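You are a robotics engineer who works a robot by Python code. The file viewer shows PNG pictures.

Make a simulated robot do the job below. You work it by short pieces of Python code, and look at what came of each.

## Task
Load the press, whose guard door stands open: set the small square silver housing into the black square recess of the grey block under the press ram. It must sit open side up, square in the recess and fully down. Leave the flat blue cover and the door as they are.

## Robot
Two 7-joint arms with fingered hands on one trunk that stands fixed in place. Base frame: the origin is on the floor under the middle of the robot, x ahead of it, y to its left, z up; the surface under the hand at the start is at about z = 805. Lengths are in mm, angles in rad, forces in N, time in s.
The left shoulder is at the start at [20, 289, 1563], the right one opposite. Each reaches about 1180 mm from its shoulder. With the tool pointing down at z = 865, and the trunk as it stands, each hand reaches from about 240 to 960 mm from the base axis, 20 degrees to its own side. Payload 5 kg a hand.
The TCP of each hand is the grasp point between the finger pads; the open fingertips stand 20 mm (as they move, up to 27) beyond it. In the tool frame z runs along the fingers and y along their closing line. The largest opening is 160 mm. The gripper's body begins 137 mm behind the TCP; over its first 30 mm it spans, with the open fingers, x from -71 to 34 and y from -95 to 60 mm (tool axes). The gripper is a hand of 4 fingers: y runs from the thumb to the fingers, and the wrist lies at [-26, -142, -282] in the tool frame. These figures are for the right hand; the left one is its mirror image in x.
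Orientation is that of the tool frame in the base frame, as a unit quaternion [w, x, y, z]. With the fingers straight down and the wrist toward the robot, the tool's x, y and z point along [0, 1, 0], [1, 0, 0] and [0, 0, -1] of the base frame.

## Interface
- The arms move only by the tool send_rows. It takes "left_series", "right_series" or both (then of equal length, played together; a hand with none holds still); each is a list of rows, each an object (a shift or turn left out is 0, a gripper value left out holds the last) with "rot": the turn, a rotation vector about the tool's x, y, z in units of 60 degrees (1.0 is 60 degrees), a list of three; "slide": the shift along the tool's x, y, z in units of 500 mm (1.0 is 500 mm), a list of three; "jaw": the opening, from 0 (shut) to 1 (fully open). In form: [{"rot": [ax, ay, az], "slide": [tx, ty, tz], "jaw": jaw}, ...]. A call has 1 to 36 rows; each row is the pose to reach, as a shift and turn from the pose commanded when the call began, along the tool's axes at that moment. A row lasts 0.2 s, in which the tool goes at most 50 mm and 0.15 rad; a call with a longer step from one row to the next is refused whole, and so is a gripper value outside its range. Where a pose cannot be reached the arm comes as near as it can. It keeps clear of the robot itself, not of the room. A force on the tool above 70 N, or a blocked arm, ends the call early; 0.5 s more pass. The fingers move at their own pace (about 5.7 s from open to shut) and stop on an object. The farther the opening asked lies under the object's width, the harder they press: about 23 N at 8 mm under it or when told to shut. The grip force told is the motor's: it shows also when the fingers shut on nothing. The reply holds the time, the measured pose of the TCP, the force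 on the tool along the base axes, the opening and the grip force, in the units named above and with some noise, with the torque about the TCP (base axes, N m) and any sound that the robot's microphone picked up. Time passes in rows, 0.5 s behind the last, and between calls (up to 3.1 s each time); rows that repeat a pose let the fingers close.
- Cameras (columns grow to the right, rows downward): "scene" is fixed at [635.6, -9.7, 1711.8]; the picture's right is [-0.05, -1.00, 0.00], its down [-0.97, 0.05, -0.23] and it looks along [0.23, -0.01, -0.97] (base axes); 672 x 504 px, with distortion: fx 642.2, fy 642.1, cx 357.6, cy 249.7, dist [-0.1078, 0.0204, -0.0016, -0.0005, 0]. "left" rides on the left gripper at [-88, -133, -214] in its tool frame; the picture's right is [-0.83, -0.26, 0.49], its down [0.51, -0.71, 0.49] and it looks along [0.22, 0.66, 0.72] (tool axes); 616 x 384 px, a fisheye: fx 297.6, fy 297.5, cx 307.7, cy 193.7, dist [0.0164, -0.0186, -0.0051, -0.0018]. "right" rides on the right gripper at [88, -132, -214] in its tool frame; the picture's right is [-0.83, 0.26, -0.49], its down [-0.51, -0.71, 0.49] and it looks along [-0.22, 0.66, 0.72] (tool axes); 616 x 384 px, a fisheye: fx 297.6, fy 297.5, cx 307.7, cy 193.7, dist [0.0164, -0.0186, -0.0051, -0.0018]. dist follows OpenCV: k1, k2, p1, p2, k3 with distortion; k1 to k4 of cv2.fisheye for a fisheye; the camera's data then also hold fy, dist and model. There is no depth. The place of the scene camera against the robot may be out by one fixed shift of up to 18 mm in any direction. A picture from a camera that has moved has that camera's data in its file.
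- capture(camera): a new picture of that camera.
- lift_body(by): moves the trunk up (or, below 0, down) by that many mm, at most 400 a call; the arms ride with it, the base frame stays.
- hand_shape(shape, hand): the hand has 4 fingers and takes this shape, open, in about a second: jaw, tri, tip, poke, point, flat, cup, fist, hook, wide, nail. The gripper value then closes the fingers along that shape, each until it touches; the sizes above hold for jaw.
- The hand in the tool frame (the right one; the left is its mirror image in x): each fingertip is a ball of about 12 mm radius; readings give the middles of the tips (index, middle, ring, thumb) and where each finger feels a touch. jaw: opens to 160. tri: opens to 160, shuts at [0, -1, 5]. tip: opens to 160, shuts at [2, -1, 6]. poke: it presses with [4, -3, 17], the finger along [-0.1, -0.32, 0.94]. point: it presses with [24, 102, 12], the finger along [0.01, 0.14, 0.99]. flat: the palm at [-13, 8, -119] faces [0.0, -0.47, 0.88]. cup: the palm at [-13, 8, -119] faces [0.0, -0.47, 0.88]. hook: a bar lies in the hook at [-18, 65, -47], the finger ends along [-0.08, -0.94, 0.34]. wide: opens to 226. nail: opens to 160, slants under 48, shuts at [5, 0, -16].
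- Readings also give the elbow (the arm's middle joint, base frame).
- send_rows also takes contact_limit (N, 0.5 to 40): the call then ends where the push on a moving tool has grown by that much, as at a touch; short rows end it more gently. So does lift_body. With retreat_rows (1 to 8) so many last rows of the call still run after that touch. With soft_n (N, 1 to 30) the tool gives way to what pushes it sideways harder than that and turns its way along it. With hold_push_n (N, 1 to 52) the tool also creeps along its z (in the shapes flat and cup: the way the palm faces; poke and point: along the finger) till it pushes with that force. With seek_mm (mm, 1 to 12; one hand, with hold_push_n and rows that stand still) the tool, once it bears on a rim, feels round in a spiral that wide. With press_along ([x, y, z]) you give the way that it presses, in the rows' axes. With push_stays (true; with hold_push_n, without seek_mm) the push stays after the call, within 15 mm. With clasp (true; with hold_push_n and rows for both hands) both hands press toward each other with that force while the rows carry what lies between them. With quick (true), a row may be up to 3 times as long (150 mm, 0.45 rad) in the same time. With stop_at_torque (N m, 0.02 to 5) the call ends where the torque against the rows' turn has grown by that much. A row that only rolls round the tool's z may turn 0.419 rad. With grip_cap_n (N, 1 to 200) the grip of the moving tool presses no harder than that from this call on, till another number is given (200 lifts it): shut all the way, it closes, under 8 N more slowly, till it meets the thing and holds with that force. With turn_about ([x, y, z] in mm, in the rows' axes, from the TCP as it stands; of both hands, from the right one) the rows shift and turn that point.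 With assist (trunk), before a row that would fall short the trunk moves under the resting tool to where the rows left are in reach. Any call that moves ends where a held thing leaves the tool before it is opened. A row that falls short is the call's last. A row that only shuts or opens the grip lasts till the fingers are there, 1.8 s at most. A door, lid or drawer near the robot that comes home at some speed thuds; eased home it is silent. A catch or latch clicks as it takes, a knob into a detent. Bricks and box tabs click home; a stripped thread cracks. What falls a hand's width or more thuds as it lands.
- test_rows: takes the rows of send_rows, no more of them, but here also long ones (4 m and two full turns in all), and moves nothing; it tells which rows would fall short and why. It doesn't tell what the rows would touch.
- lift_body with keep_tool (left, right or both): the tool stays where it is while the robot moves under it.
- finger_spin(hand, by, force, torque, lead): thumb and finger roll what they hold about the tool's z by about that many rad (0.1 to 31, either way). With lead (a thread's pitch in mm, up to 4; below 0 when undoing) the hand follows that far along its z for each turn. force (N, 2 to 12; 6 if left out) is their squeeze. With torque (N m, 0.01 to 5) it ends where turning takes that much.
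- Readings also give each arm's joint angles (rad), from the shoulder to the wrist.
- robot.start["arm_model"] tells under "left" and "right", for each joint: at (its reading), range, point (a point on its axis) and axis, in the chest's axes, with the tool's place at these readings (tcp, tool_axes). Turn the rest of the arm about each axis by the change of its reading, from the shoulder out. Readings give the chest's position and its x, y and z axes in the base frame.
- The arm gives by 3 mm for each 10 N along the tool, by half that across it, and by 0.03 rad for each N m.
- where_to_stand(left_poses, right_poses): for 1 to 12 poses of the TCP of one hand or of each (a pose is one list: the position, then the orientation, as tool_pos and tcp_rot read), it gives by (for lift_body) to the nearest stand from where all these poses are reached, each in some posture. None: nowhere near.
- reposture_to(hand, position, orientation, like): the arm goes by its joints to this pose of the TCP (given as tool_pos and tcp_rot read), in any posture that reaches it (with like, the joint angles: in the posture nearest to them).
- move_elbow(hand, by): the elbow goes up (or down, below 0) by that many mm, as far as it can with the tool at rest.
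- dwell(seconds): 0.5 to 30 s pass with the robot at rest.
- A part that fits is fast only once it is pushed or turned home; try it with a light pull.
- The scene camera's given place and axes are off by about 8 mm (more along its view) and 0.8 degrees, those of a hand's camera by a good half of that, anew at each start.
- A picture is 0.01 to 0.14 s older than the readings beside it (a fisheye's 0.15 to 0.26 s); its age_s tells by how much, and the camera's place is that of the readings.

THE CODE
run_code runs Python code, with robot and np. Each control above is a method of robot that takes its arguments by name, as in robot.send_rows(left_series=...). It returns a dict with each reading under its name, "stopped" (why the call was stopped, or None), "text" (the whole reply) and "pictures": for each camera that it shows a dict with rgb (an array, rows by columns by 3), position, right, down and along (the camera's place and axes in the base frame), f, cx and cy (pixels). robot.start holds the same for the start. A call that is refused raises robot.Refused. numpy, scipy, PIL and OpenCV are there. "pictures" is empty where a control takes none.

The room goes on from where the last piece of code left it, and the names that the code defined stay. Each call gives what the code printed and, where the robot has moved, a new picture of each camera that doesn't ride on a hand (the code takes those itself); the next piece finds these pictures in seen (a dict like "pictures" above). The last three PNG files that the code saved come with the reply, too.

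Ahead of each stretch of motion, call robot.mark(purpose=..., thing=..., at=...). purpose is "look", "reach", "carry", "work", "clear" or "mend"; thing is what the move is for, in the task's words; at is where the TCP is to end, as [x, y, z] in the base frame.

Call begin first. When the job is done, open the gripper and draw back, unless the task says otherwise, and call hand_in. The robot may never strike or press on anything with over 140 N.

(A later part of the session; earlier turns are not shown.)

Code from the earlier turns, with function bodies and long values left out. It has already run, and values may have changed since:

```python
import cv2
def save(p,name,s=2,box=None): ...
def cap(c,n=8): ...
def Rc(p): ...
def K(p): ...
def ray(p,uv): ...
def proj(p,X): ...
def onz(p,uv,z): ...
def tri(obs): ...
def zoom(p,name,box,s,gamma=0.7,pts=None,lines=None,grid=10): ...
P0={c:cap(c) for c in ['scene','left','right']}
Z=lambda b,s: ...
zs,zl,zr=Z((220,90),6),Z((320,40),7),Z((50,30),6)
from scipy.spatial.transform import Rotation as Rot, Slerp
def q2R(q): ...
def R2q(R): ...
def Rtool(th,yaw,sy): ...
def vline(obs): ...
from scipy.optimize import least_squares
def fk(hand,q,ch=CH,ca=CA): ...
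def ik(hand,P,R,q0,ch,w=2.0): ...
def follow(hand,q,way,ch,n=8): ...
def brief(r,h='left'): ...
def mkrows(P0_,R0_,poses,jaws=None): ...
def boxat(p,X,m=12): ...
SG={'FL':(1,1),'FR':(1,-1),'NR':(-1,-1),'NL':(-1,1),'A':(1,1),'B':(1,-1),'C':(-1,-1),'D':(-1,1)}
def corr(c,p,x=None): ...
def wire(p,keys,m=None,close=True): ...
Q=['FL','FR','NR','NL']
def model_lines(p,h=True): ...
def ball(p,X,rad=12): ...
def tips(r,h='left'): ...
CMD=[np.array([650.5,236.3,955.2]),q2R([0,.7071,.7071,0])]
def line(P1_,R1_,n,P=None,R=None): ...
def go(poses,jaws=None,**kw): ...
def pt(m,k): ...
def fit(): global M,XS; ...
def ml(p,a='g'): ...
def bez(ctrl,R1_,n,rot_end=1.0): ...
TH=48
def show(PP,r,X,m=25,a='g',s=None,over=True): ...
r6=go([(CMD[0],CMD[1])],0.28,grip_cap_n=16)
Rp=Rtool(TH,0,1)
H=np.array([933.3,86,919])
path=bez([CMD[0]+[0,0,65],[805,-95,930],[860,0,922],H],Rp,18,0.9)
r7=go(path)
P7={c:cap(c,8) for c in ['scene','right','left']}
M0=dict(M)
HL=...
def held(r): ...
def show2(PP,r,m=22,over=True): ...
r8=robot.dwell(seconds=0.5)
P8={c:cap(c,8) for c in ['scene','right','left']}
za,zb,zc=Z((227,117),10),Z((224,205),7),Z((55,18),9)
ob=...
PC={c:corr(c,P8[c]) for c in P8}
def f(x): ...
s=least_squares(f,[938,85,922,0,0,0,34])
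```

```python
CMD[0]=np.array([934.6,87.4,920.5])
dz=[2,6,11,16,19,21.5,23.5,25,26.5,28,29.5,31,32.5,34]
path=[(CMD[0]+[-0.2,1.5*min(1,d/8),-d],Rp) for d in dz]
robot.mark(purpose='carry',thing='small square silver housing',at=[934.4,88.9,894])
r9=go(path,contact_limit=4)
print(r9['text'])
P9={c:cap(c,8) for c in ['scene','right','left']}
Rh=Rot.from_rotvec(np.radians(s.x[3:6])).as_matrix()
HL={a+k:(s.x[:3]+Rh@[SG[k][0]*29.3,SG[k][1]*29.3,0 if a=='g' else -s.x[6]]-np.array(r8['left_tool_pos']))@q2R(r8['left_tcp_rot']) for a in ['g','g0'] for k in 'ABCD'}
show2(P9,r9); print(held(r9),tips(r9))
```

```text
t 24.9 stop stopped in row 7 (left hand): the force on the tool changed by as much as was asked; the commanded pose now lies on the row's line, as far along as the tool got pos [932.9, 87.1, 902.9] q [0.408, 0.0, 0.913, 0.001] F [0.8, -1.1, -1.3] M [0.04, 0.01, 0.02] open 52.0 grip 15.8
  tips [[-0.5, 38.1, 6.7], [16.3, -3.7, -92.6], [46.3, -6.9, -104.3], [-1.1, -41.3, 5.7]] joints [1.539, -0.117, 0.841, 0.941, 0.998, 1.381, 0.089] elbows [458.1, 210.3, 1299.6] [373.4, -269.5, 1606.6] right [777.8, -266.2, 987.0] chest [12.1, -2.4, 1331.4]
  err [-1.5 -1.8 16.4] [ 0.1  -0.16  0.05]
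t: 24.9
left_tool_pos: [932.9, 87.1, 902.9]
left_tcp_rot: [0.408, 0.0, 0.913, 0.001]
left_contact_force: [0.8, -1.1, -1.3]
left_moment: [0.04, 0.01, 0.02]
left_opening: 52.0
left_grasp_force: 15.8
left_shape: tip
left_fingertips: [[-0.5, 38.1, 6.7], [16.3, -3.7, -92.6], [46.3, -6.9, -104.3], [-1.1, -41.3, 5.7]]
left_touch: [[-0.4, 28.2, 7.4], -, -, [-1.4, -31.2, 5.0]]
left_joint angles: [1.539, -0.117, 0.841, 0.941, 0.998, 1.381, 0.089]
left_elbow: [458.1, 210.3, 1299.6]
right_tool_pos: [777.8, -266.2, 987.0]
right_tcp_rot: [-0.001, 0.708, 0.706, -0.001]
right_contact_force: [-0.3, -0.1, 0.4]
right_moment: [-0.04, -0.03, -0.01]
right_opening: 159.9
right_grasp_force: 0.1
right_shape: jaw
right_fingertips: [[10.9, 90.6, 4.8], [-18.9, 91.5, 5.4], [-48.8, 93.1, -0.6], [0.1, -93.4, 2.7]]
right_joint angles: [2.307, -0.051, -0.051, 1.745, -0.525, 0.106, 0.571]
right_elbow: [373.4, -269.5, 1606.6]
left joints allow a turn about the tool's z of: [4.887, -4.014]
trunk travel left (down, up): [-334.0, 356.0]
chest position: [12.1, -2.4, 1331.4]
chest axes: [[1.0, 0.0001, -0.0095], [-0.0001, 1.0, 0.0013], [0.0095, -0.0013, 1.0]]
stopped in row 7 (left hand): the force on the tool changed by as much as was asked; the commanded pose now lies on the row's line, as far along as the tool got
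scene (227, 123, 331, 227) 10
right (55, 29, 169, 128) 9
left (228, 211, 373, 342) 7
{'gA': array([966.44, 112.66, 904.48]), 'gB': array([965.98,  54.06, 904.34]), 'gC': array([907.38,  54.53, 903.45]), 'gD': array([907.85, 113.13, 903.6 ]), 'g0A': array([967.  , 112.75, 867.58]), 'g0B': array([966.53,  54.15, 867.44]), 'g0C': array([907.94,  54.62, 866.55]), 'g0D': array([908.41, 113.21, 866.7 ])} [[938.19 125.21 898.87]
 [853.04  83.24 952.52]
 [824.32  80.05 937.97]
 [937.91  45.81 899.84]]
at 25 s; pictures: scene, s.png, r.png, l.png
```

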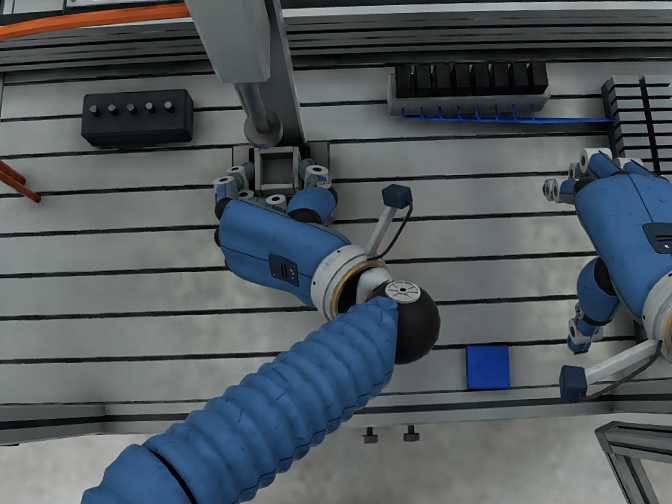

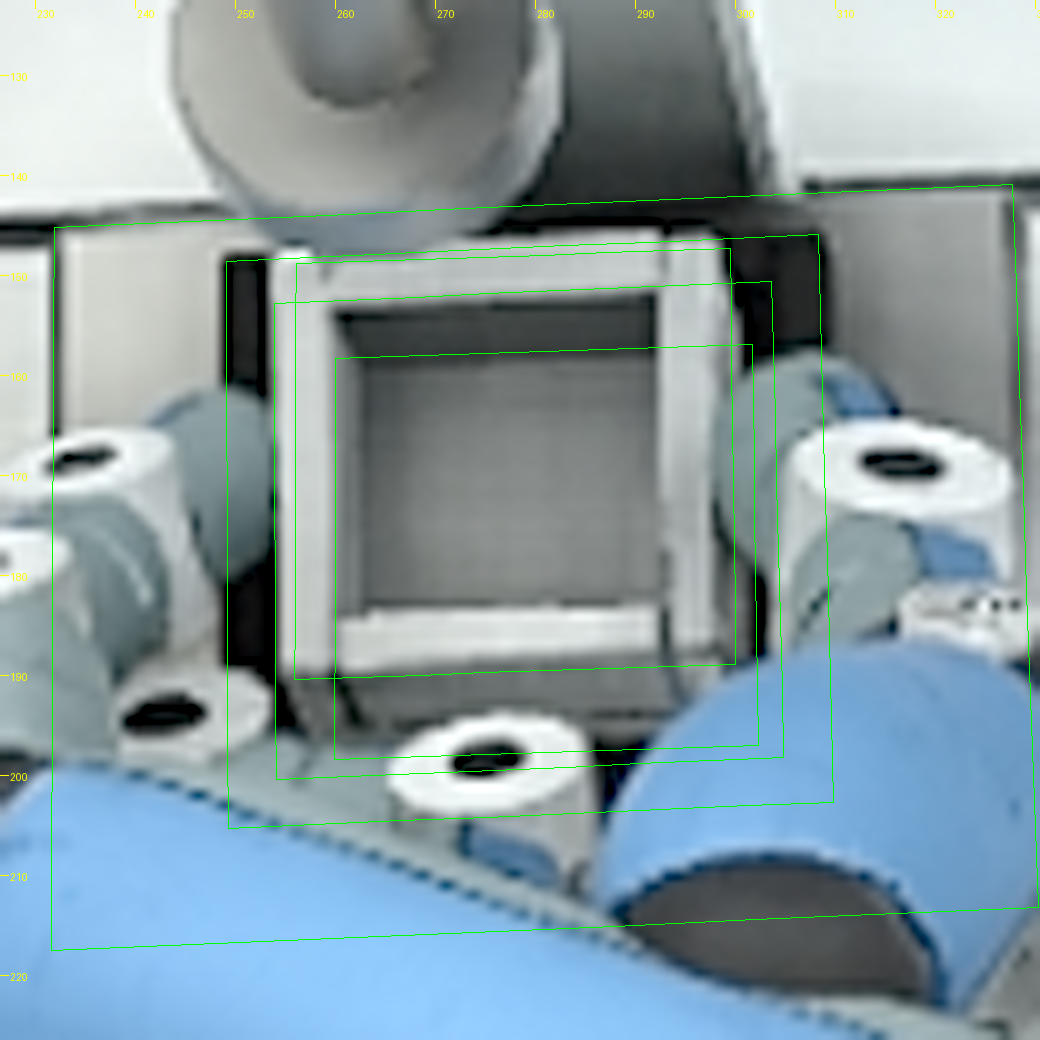

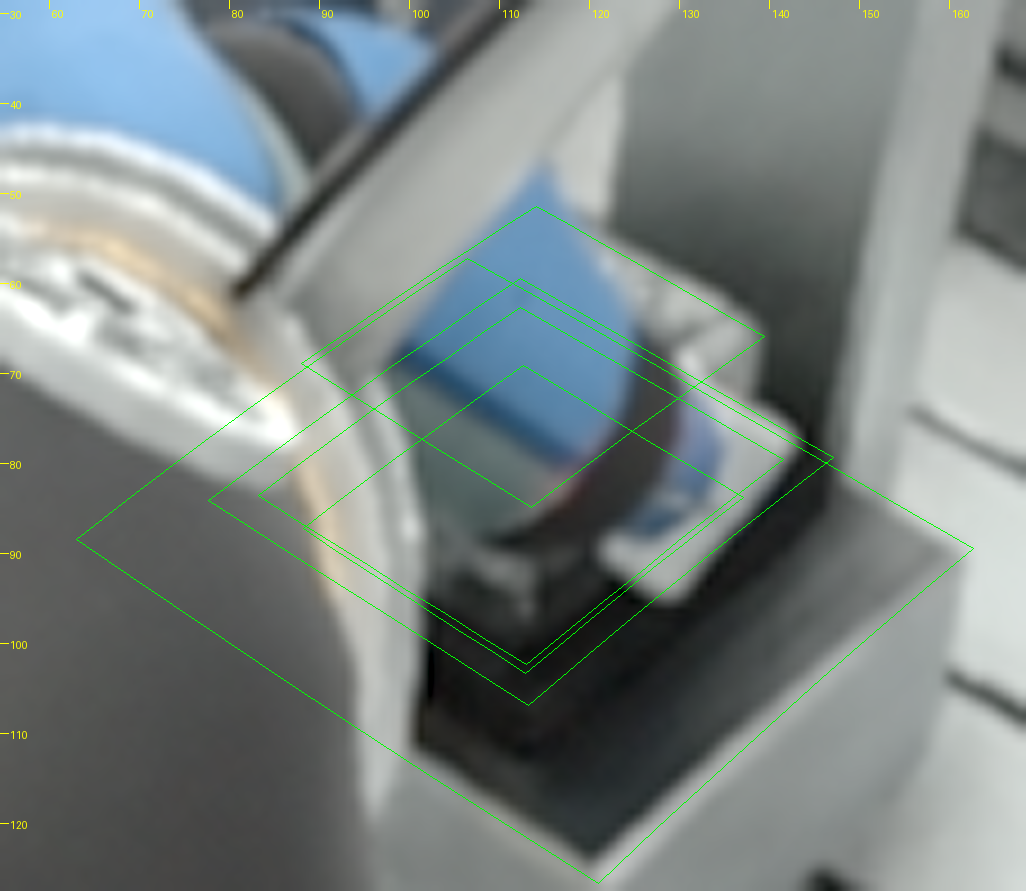

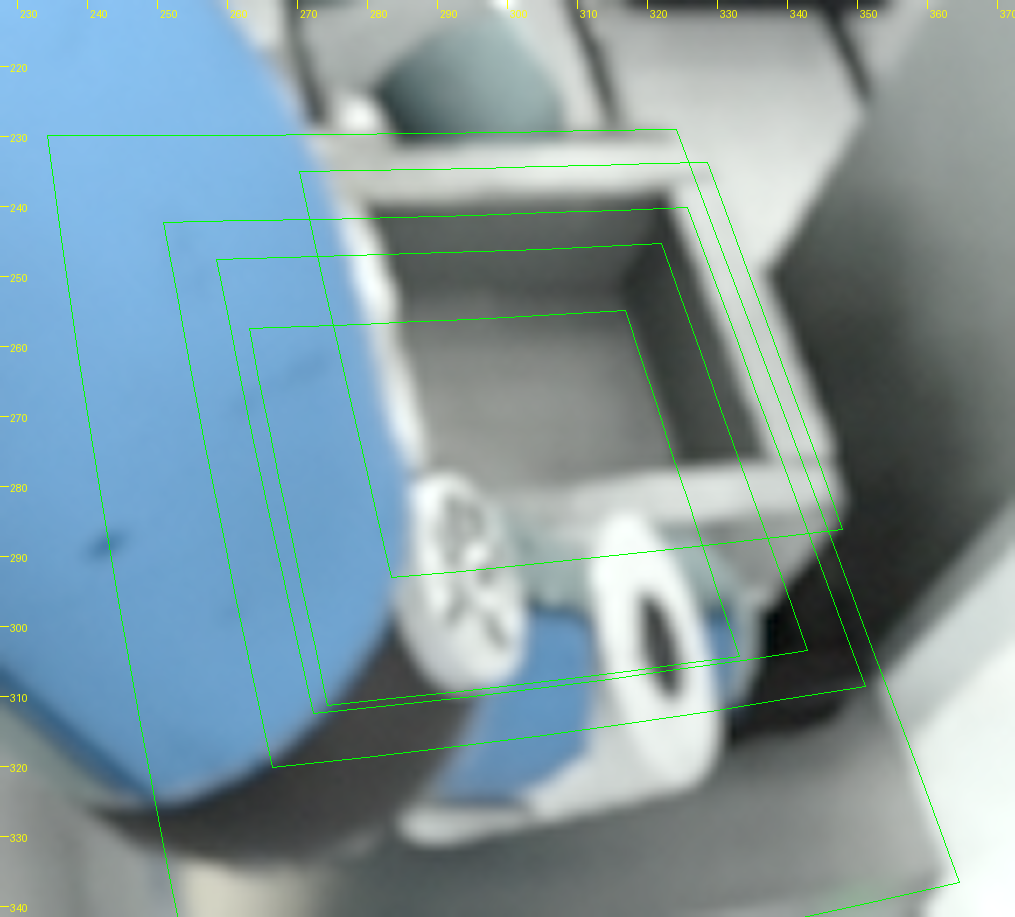

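```python
robot.mark(purpose='work',thing='small square silver housing',at=[934,88,901])
dn=[float(v) for v in CMD[1].T@np.array([0,0,-1.])]
r10=go([(CMD[0],CMD[1])]*4,hold_push_n=5,press_along=dn)
print(r10['text'])
P10={c:cap(c,8) for c in ['scene','right','left']}
show2(P10,r10,over=False); print(held(r10),tips(r10))
```

```text
t 25.9 stop None pos [933.5, 88.2, 902.4] q [0.408, 0.001, 0.913, 0.001] F [-1.1, -1.0, 4.6] M [0.14, 0.02, 0.04] open 52.0 grip 16.1
  tips [[-1.8, 38.4, 6.7], [16.3, -3.7, -92.6], [46.3, -6.9, -104.3], [-1.1, -41.3, 5.7]] joints [1.536, -0.12, 0.84, 0.934, 0.997, 1.381, 0.087] elbows [459.6, 207.5, 1293.6] [373.4, -269.5, 1606.6] right [777.4, -266.4, 987.5] chest [10.5, -1.6, 1331.3]
  err [ 0.6  1.1 -0.5] [ 0.05  0.   -0.1 ]
t: 25.9
left_tool_pos: [933.5, 88.2, 902.4]
left_tcp_rot: [0.408, 0.001, 0.913, 0.001]
left_contact_force: [-1.1, -1.0, 4.6]
left_mean force: [-0.08, -0.41, 1.57]
left_moment: [0.14, 0.02, 0.04]
left_opening: 52.0
left_grasp_force: 16.1
left_shape: tip
left_fingertips: [[-1.8, 38.4, 6.7], [16.3, -3.7, -92.6], [46.3, -6.9, -104.3], [-1.1, -41.3, 5.7]]
left_touch: [[-0.7, 29.6, 7.2], -, -, [-1.0, -30.7, 4.8]]
left_joint angles: [1.536, -0.12, 0.84, 0.934, 0.997, 1.381, 0.087]
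left_elbow: [459.6, 207.5, 1293.6]
right_tool_pos: [777.4, -266.4, 987.5]
right_tcp_rot: [-0.001, 0.708, 0.706, -0.001]
right_contact_force: [-0.8, -0.3, 0.5]
right_mean force: [-0.25, -0.06, -0.18]
right_moment: [0.04, 0.0, 0.0]
right_opening: 159.9
right_grasp_force: 0.1
right_shape: jaw
right_fingertips: [[10.9, 90.6, 4.8], [-18.9, 91.5, 5.4], [-48.8, 93.1, -0.6], [0.1, -93.4, 2.7]]
right_joint angles: [2.306, -0.051, -0.051, 1.745, -0.525, 0.105, 0.571]
right_elbow: [373.4, -269.5, 1606.6]
left joints allow a turn about the tool's z of: [4.887, -4.014]
trunk travel left (down, up): [-334.0, 356.0]
chest position: [10.5, -1.6, 1331.3]
chest axes: [[1.0, 0.0, -0.0089], [0.0, 1.0, 0.0014], [0.0089, -0.0014, 1.0]]
scene (227, 123, 331, 227) 10
right (55, 29, 169, 128) 9
left (228, 211, 372, 342) 7
{'gA': array([967.09, 113.7 , 904.01]), 'gB': array([966.51,  55.1 , 903.81]), 'gC': array([907.92,  55.68, 902.93]), 'gD': array([908.5 , 114.27, 903.12]), 'g0A': array([967.64, 113.81, 867.1 ]), 'g0B': array([967.07,  55.22, 866.91]), 'g0C': array([908.48,  55.79, 866.03]), 'g0D': array([909.05, 114.39, 866.22])} [[939.73 126.6  899.37]
 [853.64  84.45 952.02]
 [824.91  81.32 937.47]
 [938.44  46.9  899.31]]
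at 26 s; pictures: scene, s.png, r.png, l.png
```

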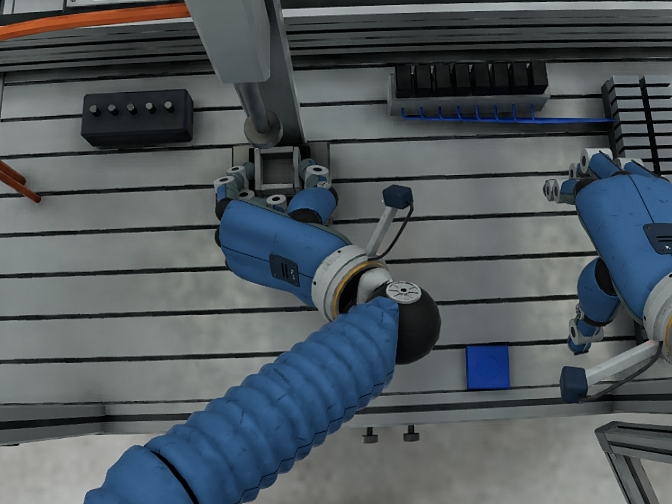

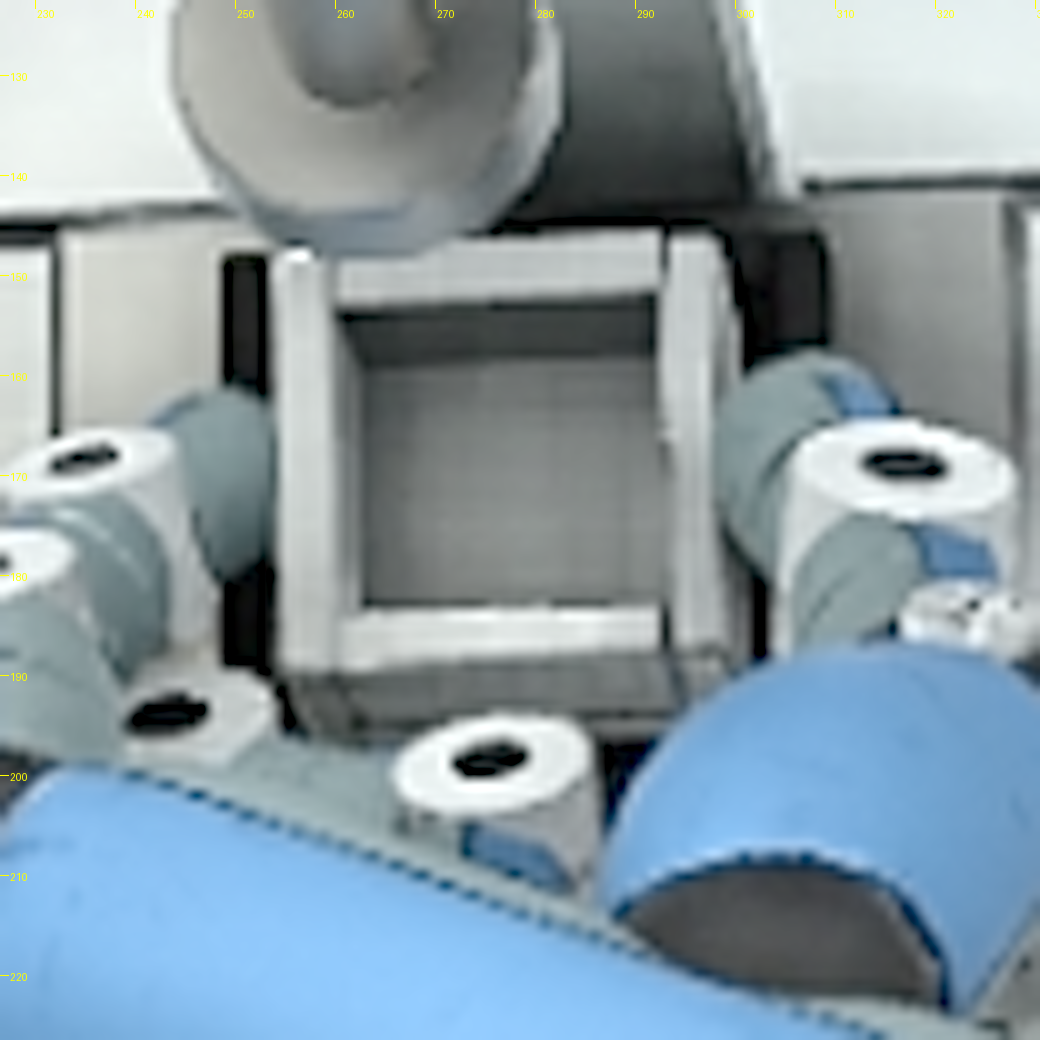

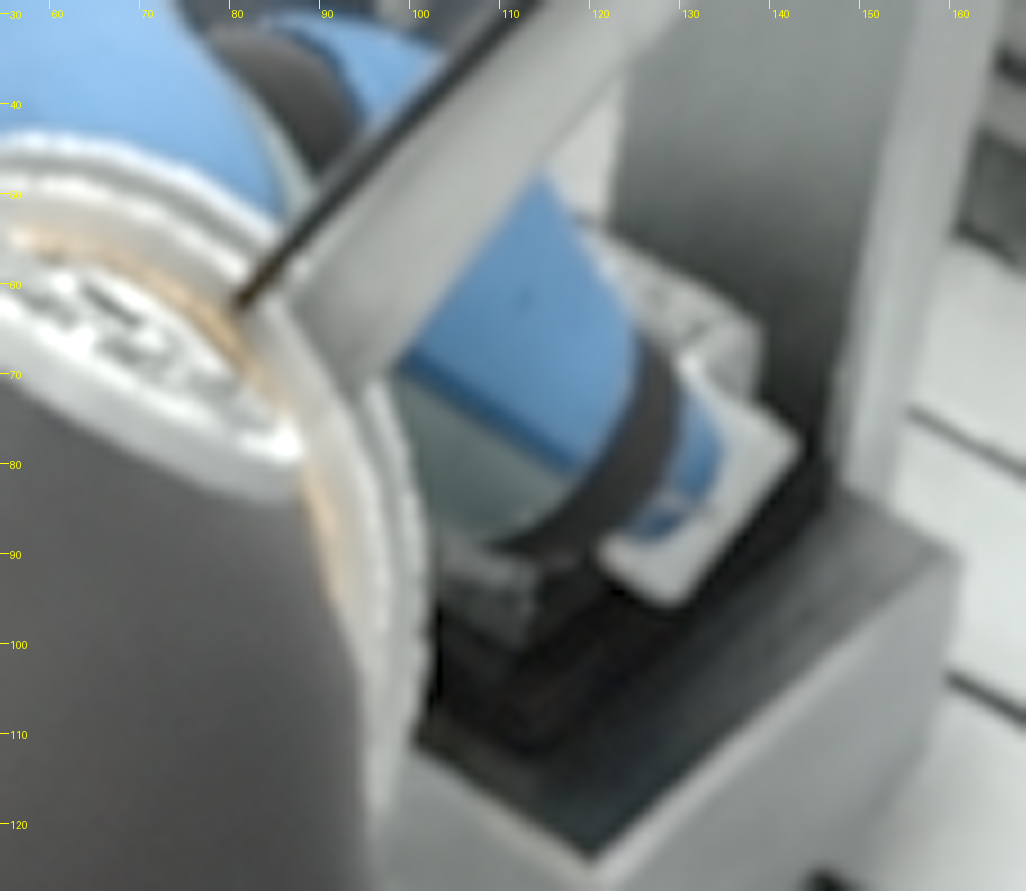

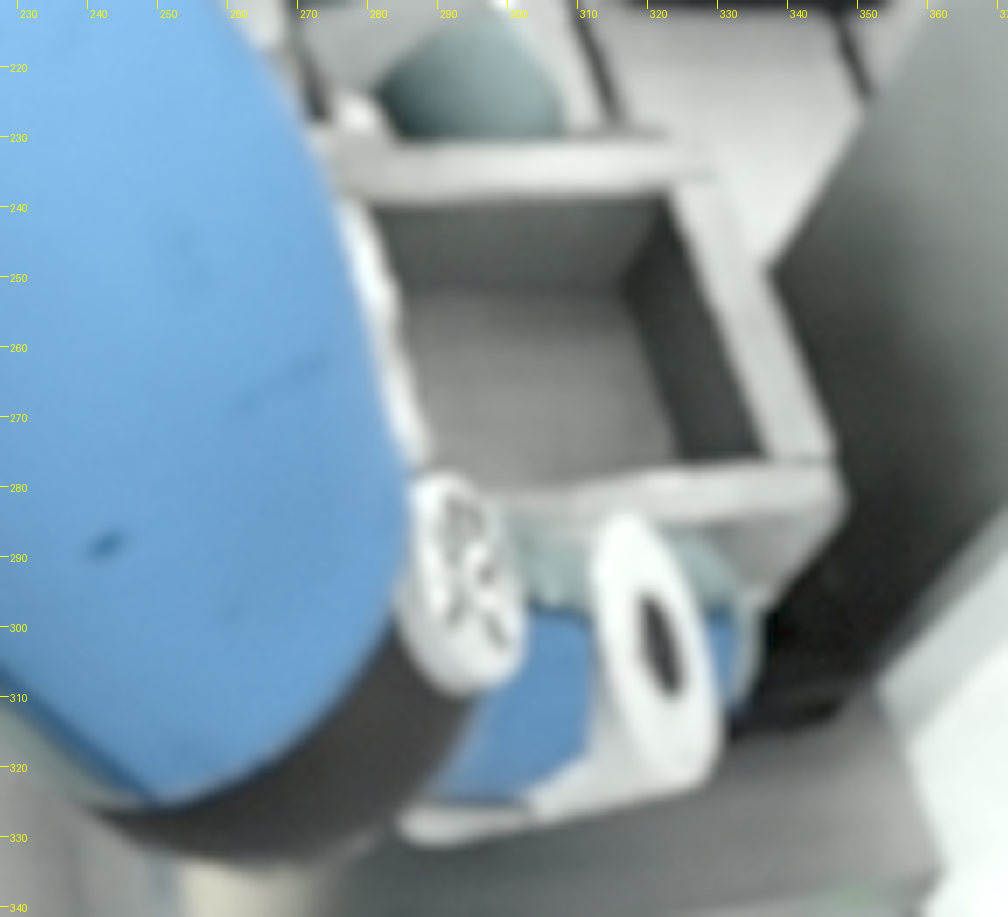

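```python
E=np.array([760,130,1000.])
robot.mark(purpose='clear',thing='small square silver housing',at=[float(v) for v in E])
path=bez([CMD[0]-70*Rp[:,2],CMD[0]-120*Rp[:,2],E],Rp,12)
print(robot.test_rows(left_series=mkrows(CMD[0],CMD[1],path))['text'])
r11=go([(CMD[0],CMD[1])],0.54)
if r11['left_opening']>78:
    r12=go(path); print(r12['text'])
    P12={c:cap(c,8) for c in ['scene','right','left']}
    show2(P12,r10,over=False)
```

```text
every row is in reach
left fingertips at the last pose, as now bent (base frame): [[765.0, 168.0, 995.0], [681.0, 126.0, 1049.0], [652.0, 123.0, 1035.0], [764.0, 88.0, 996.0]]
t 27.8 stop None pos [933.2, 88.1, 902.4] q [0.408, 0.001, 0.913, 0.002] F [-0.8, 0.0, 0.2] M [-0.03, -0.01, 0.01] open 86.7 grip 0.1
  tips [[-0.6, 55.0, 6.7], [16.0, -6.7, -74.2], [44.9, -10.6, -86.9], [-0.9, -57.8, 5.4]] joints [1.538, -0.12, 0.84, 0.935, 0.998, 1.382, 0.087] elbows [459.6, 207.5, 1293.6] [373.4, -269.5, 1606.6] right [777.6, -266.4, 987.4] chest [11.0, -1.4, 1331.2]
  err [-0.3 -0.1  0. ] [ 0.1  -0.    0.05]
t 30.7 stop None pos [759.7, 131.6, 998.5] q [0.407, 0.0, 0.913, -0.001] F [-1.4, -0.5, 0.6] M [0.0, 0.0, -0.02] open 86.7 grip 0.1
  tips [[-0.6, 55.0, 6.7], [16.0, -6.7, -74.2], [44.9, -10.6, -86.9], [-0.9, -57.8, 5.4]] joints [1.836, 0.106, 0.88, 1.745, 1.052, 1.655, 0.438] elbows [458.7, 309.9, 1431.6] [375.1, -269.1, 1608.0] right [777.7, -266.1, 987.4] chest [11.7, -1.7, 1331.9]
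  err [-0.3  1.6 -1.5] [-0.1  -0.05 -0.05]
t: 30.7
left_tool_pos: [759.7, 131.6, 998.5]
left_tcp_rot: [0.407, 0.0, 0.913, -0.001]
left_contact_force: [-1.4, -0.5, 0.6]
left_moment: [0.0, 0.0, -0.02]
left_opening: 86.7
left_grasp_force: 0.1
left_shape: tip
left_fingertips: [[-0.6, 55.0, 6.7], [16.0, -6.7, -74.2], [44.9, -10.6, -86.9], [-0.9, -57.8, 5.4]]
left_joint angles: [1.836, 0.106, 0.88, 1.745, 1.052, 1.655, 0.438]
left_elbow: [458.7, 309.9, 1431.6]
right_tool_pos: [777.7, -266.1, 987.4]
right_tcp_rot: [-0.001, 0.708, 0.706, -0.001]
right_contact_force: [-0.3, 0.0, 0.0]
right_moment: [-0.04, -0.01, -0.03]
right_opening: 159.9
right_grasp_force: 0.0
right_shape: jaw
right_fingertips: [[10.9, 90.6, 4.8], [-18.9, 91.5, 5.4], [-48.8, 93.1, -0.6], [0.1, -93.4, 2.7]]
right_joint angles: [2.306, -0.049, -0.049, 1.742, -0.527, 0.103, 0.569]
right_elbow: [375.1, -269.1, 1608.0]
left joints allow a turn about the tool's z of: [4.712, -3.84]
trunk travel left (down, up): [-334.0, 356.0]
chest position: [11.7, -1.7, 1331.9]
chest axes: [[1.0, 0.0, -0.0086], [0.0, 1.0, 0.0008], [0.0086, -0.0008, 1.0]]
scene (227, 123, 331, 227) 10
right (55, 29, 169, 129) 9
left (345, 271, 458, 378) 9
at 31 s; pictures: scene, s.png, r.png, l.png
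```

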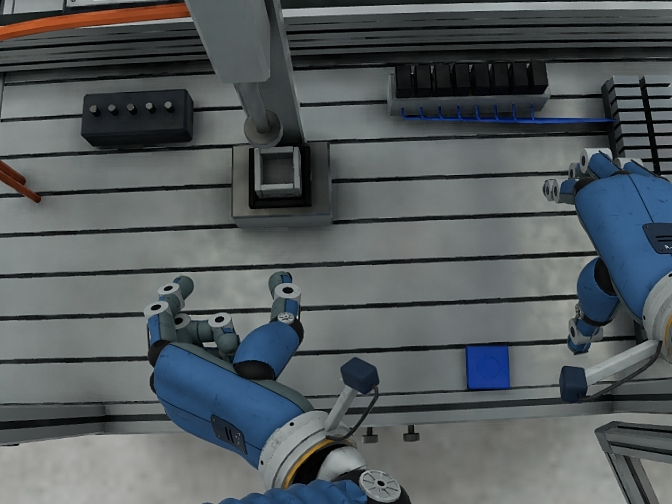

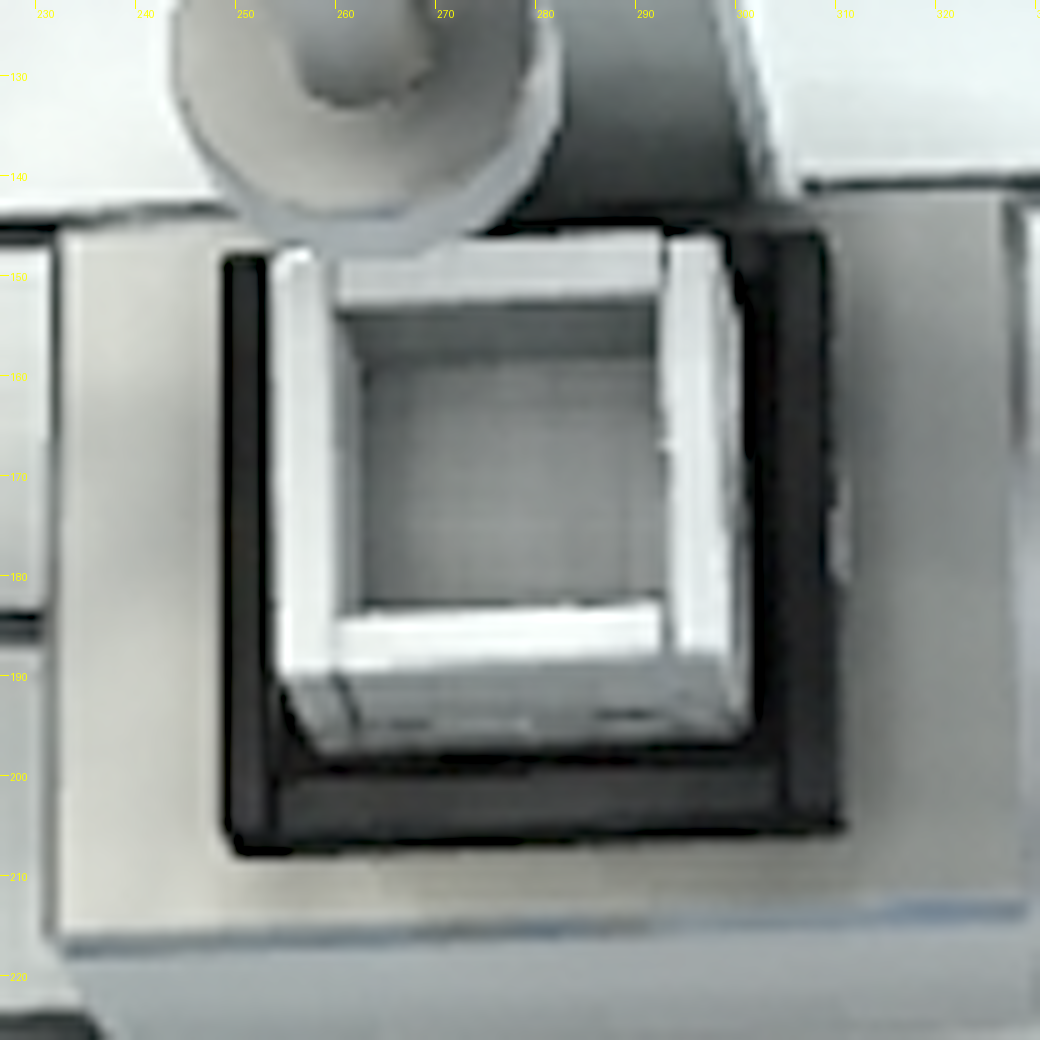

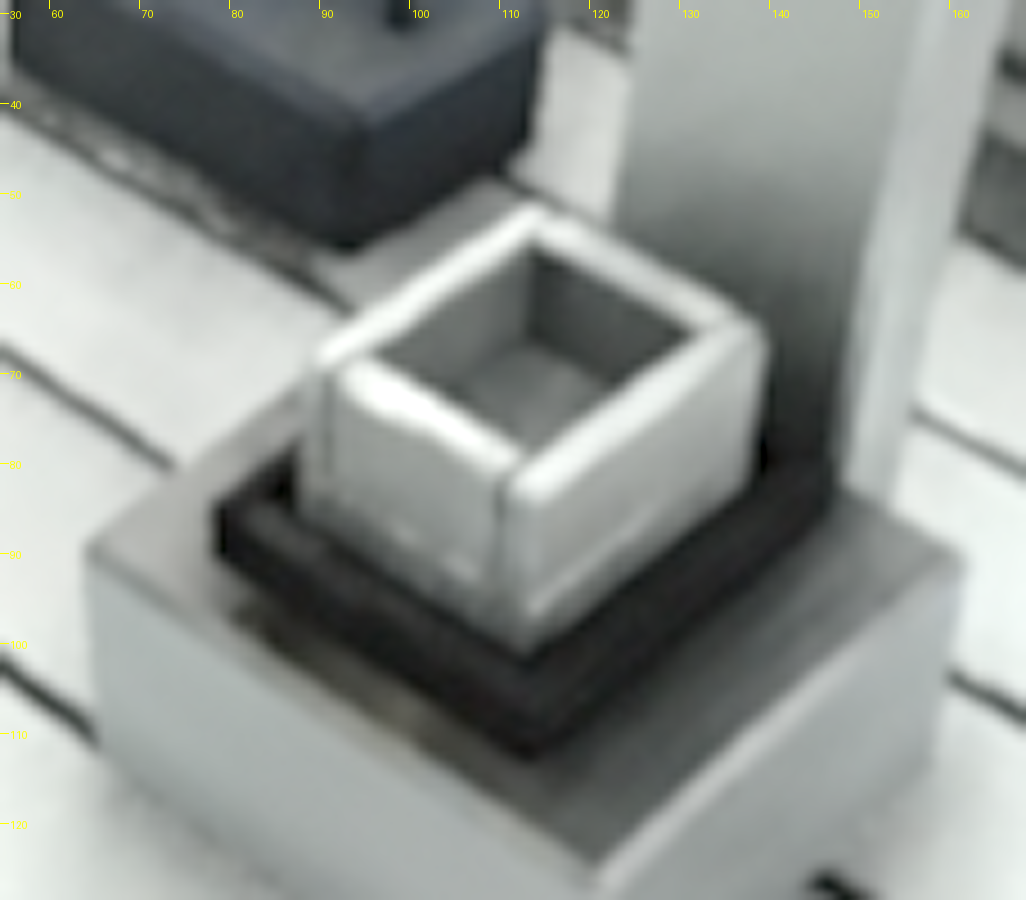

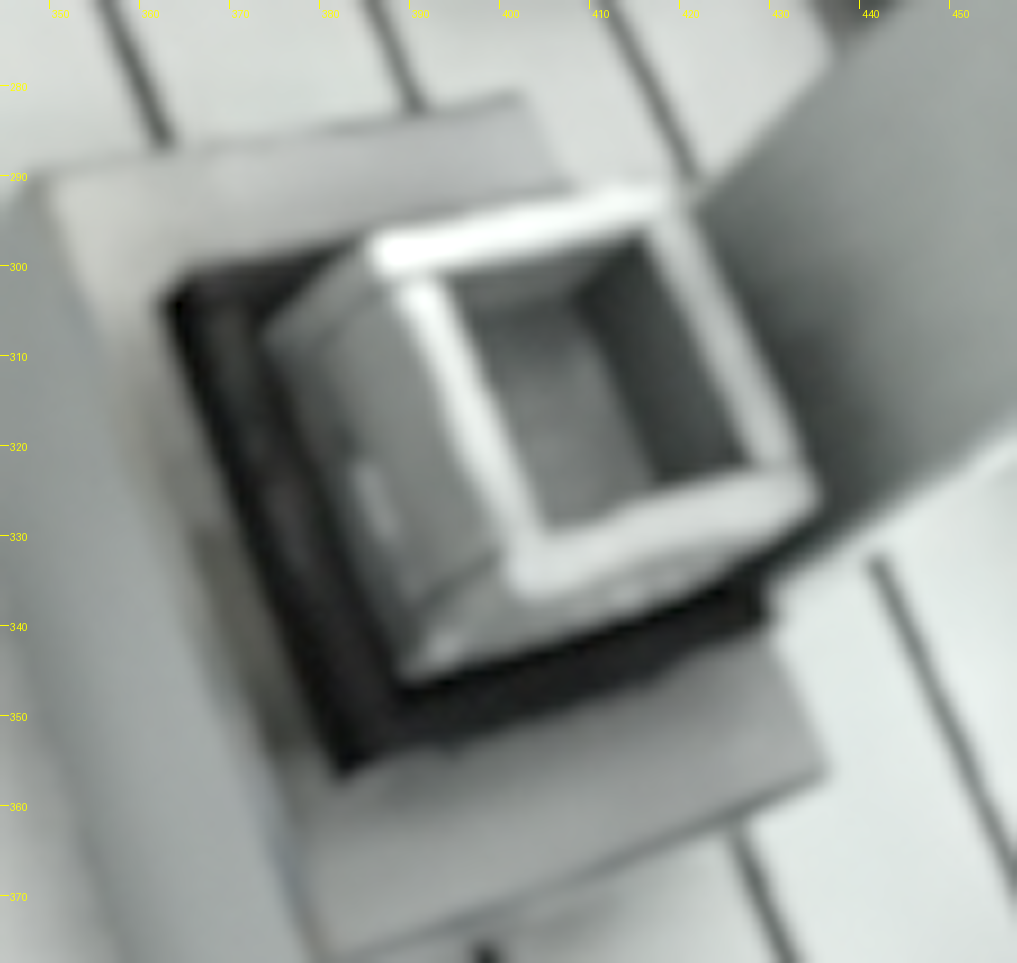

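```python
za,zc=Z((227,123),10),Z((55,29),9)
PC={c:corr(c,P12[c]) for c in P12}
ob=[('scene','A',1,za(272,250)),('scene','B',1,za(720,232)),('scene','C',1,za(728,652)),('scene','D',1,za(275,672)),('scene','C',0,za(750,738)),('scene','D',0,za(318,755)),
('right','A',1,zc(530,198)),('right','B',1,zc(765,325)),('right','C',1,zc(525,503)),('right','D',1,zc(303,358))]
s2=least_squares(f,[938,85,903,0,0,0,36]); print('centre/top, tilt xyz deg, height',s2.x,'res',s2.fun.round(1))
print('recess',M['bx'],M['by'],'rim',M['rz'],'bottom of housing',s2.x[2]-s2.x[6])
for n,b in {'cover':(460,338,516,396),'door':(590,420,672,504)}.items():
    a=P0['scene']['f32'][b[1]:b[3],b[0]:b[2]].mean(2); c=P12['scene']['f32'][b[1]:b[3],b[0]:b[2]].mean(2)
    print(n,cv2.phaseCorrelate(a,c),np.corrcoef(a.ravel(),c.ravel())[0,1])
```

```text
centre/top, tilt xyz deg, height [938.07  85.47 904.58   0.25  -1.03   0.    36.  ] res [ 0.8  0.6 -0.6  0.6 -0.5  0.2  0.7 -0.  -0.5 -0.5  0.3 -0.5  0.3  0.  -0.4  0.3  0.6 -0.5 -0.4 -0.2  0.1 -0.3  0.7]
recess 938.3193542730012 85.46612025749558 rim 874.1711619122855 bottom of housing 868.577050020619
cover ((-0.08607972593038227, -0.01674887941398495), 0.9850585032006619) 0.9914003847329532
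door ((0.014614693271383317, -0.009619079110294138), 0.9772202486144271) 0.997608367580641
at 31 s; pictures: none, as the robot has not moved
```

Request:
hand_in()

```text
Handed in.
```

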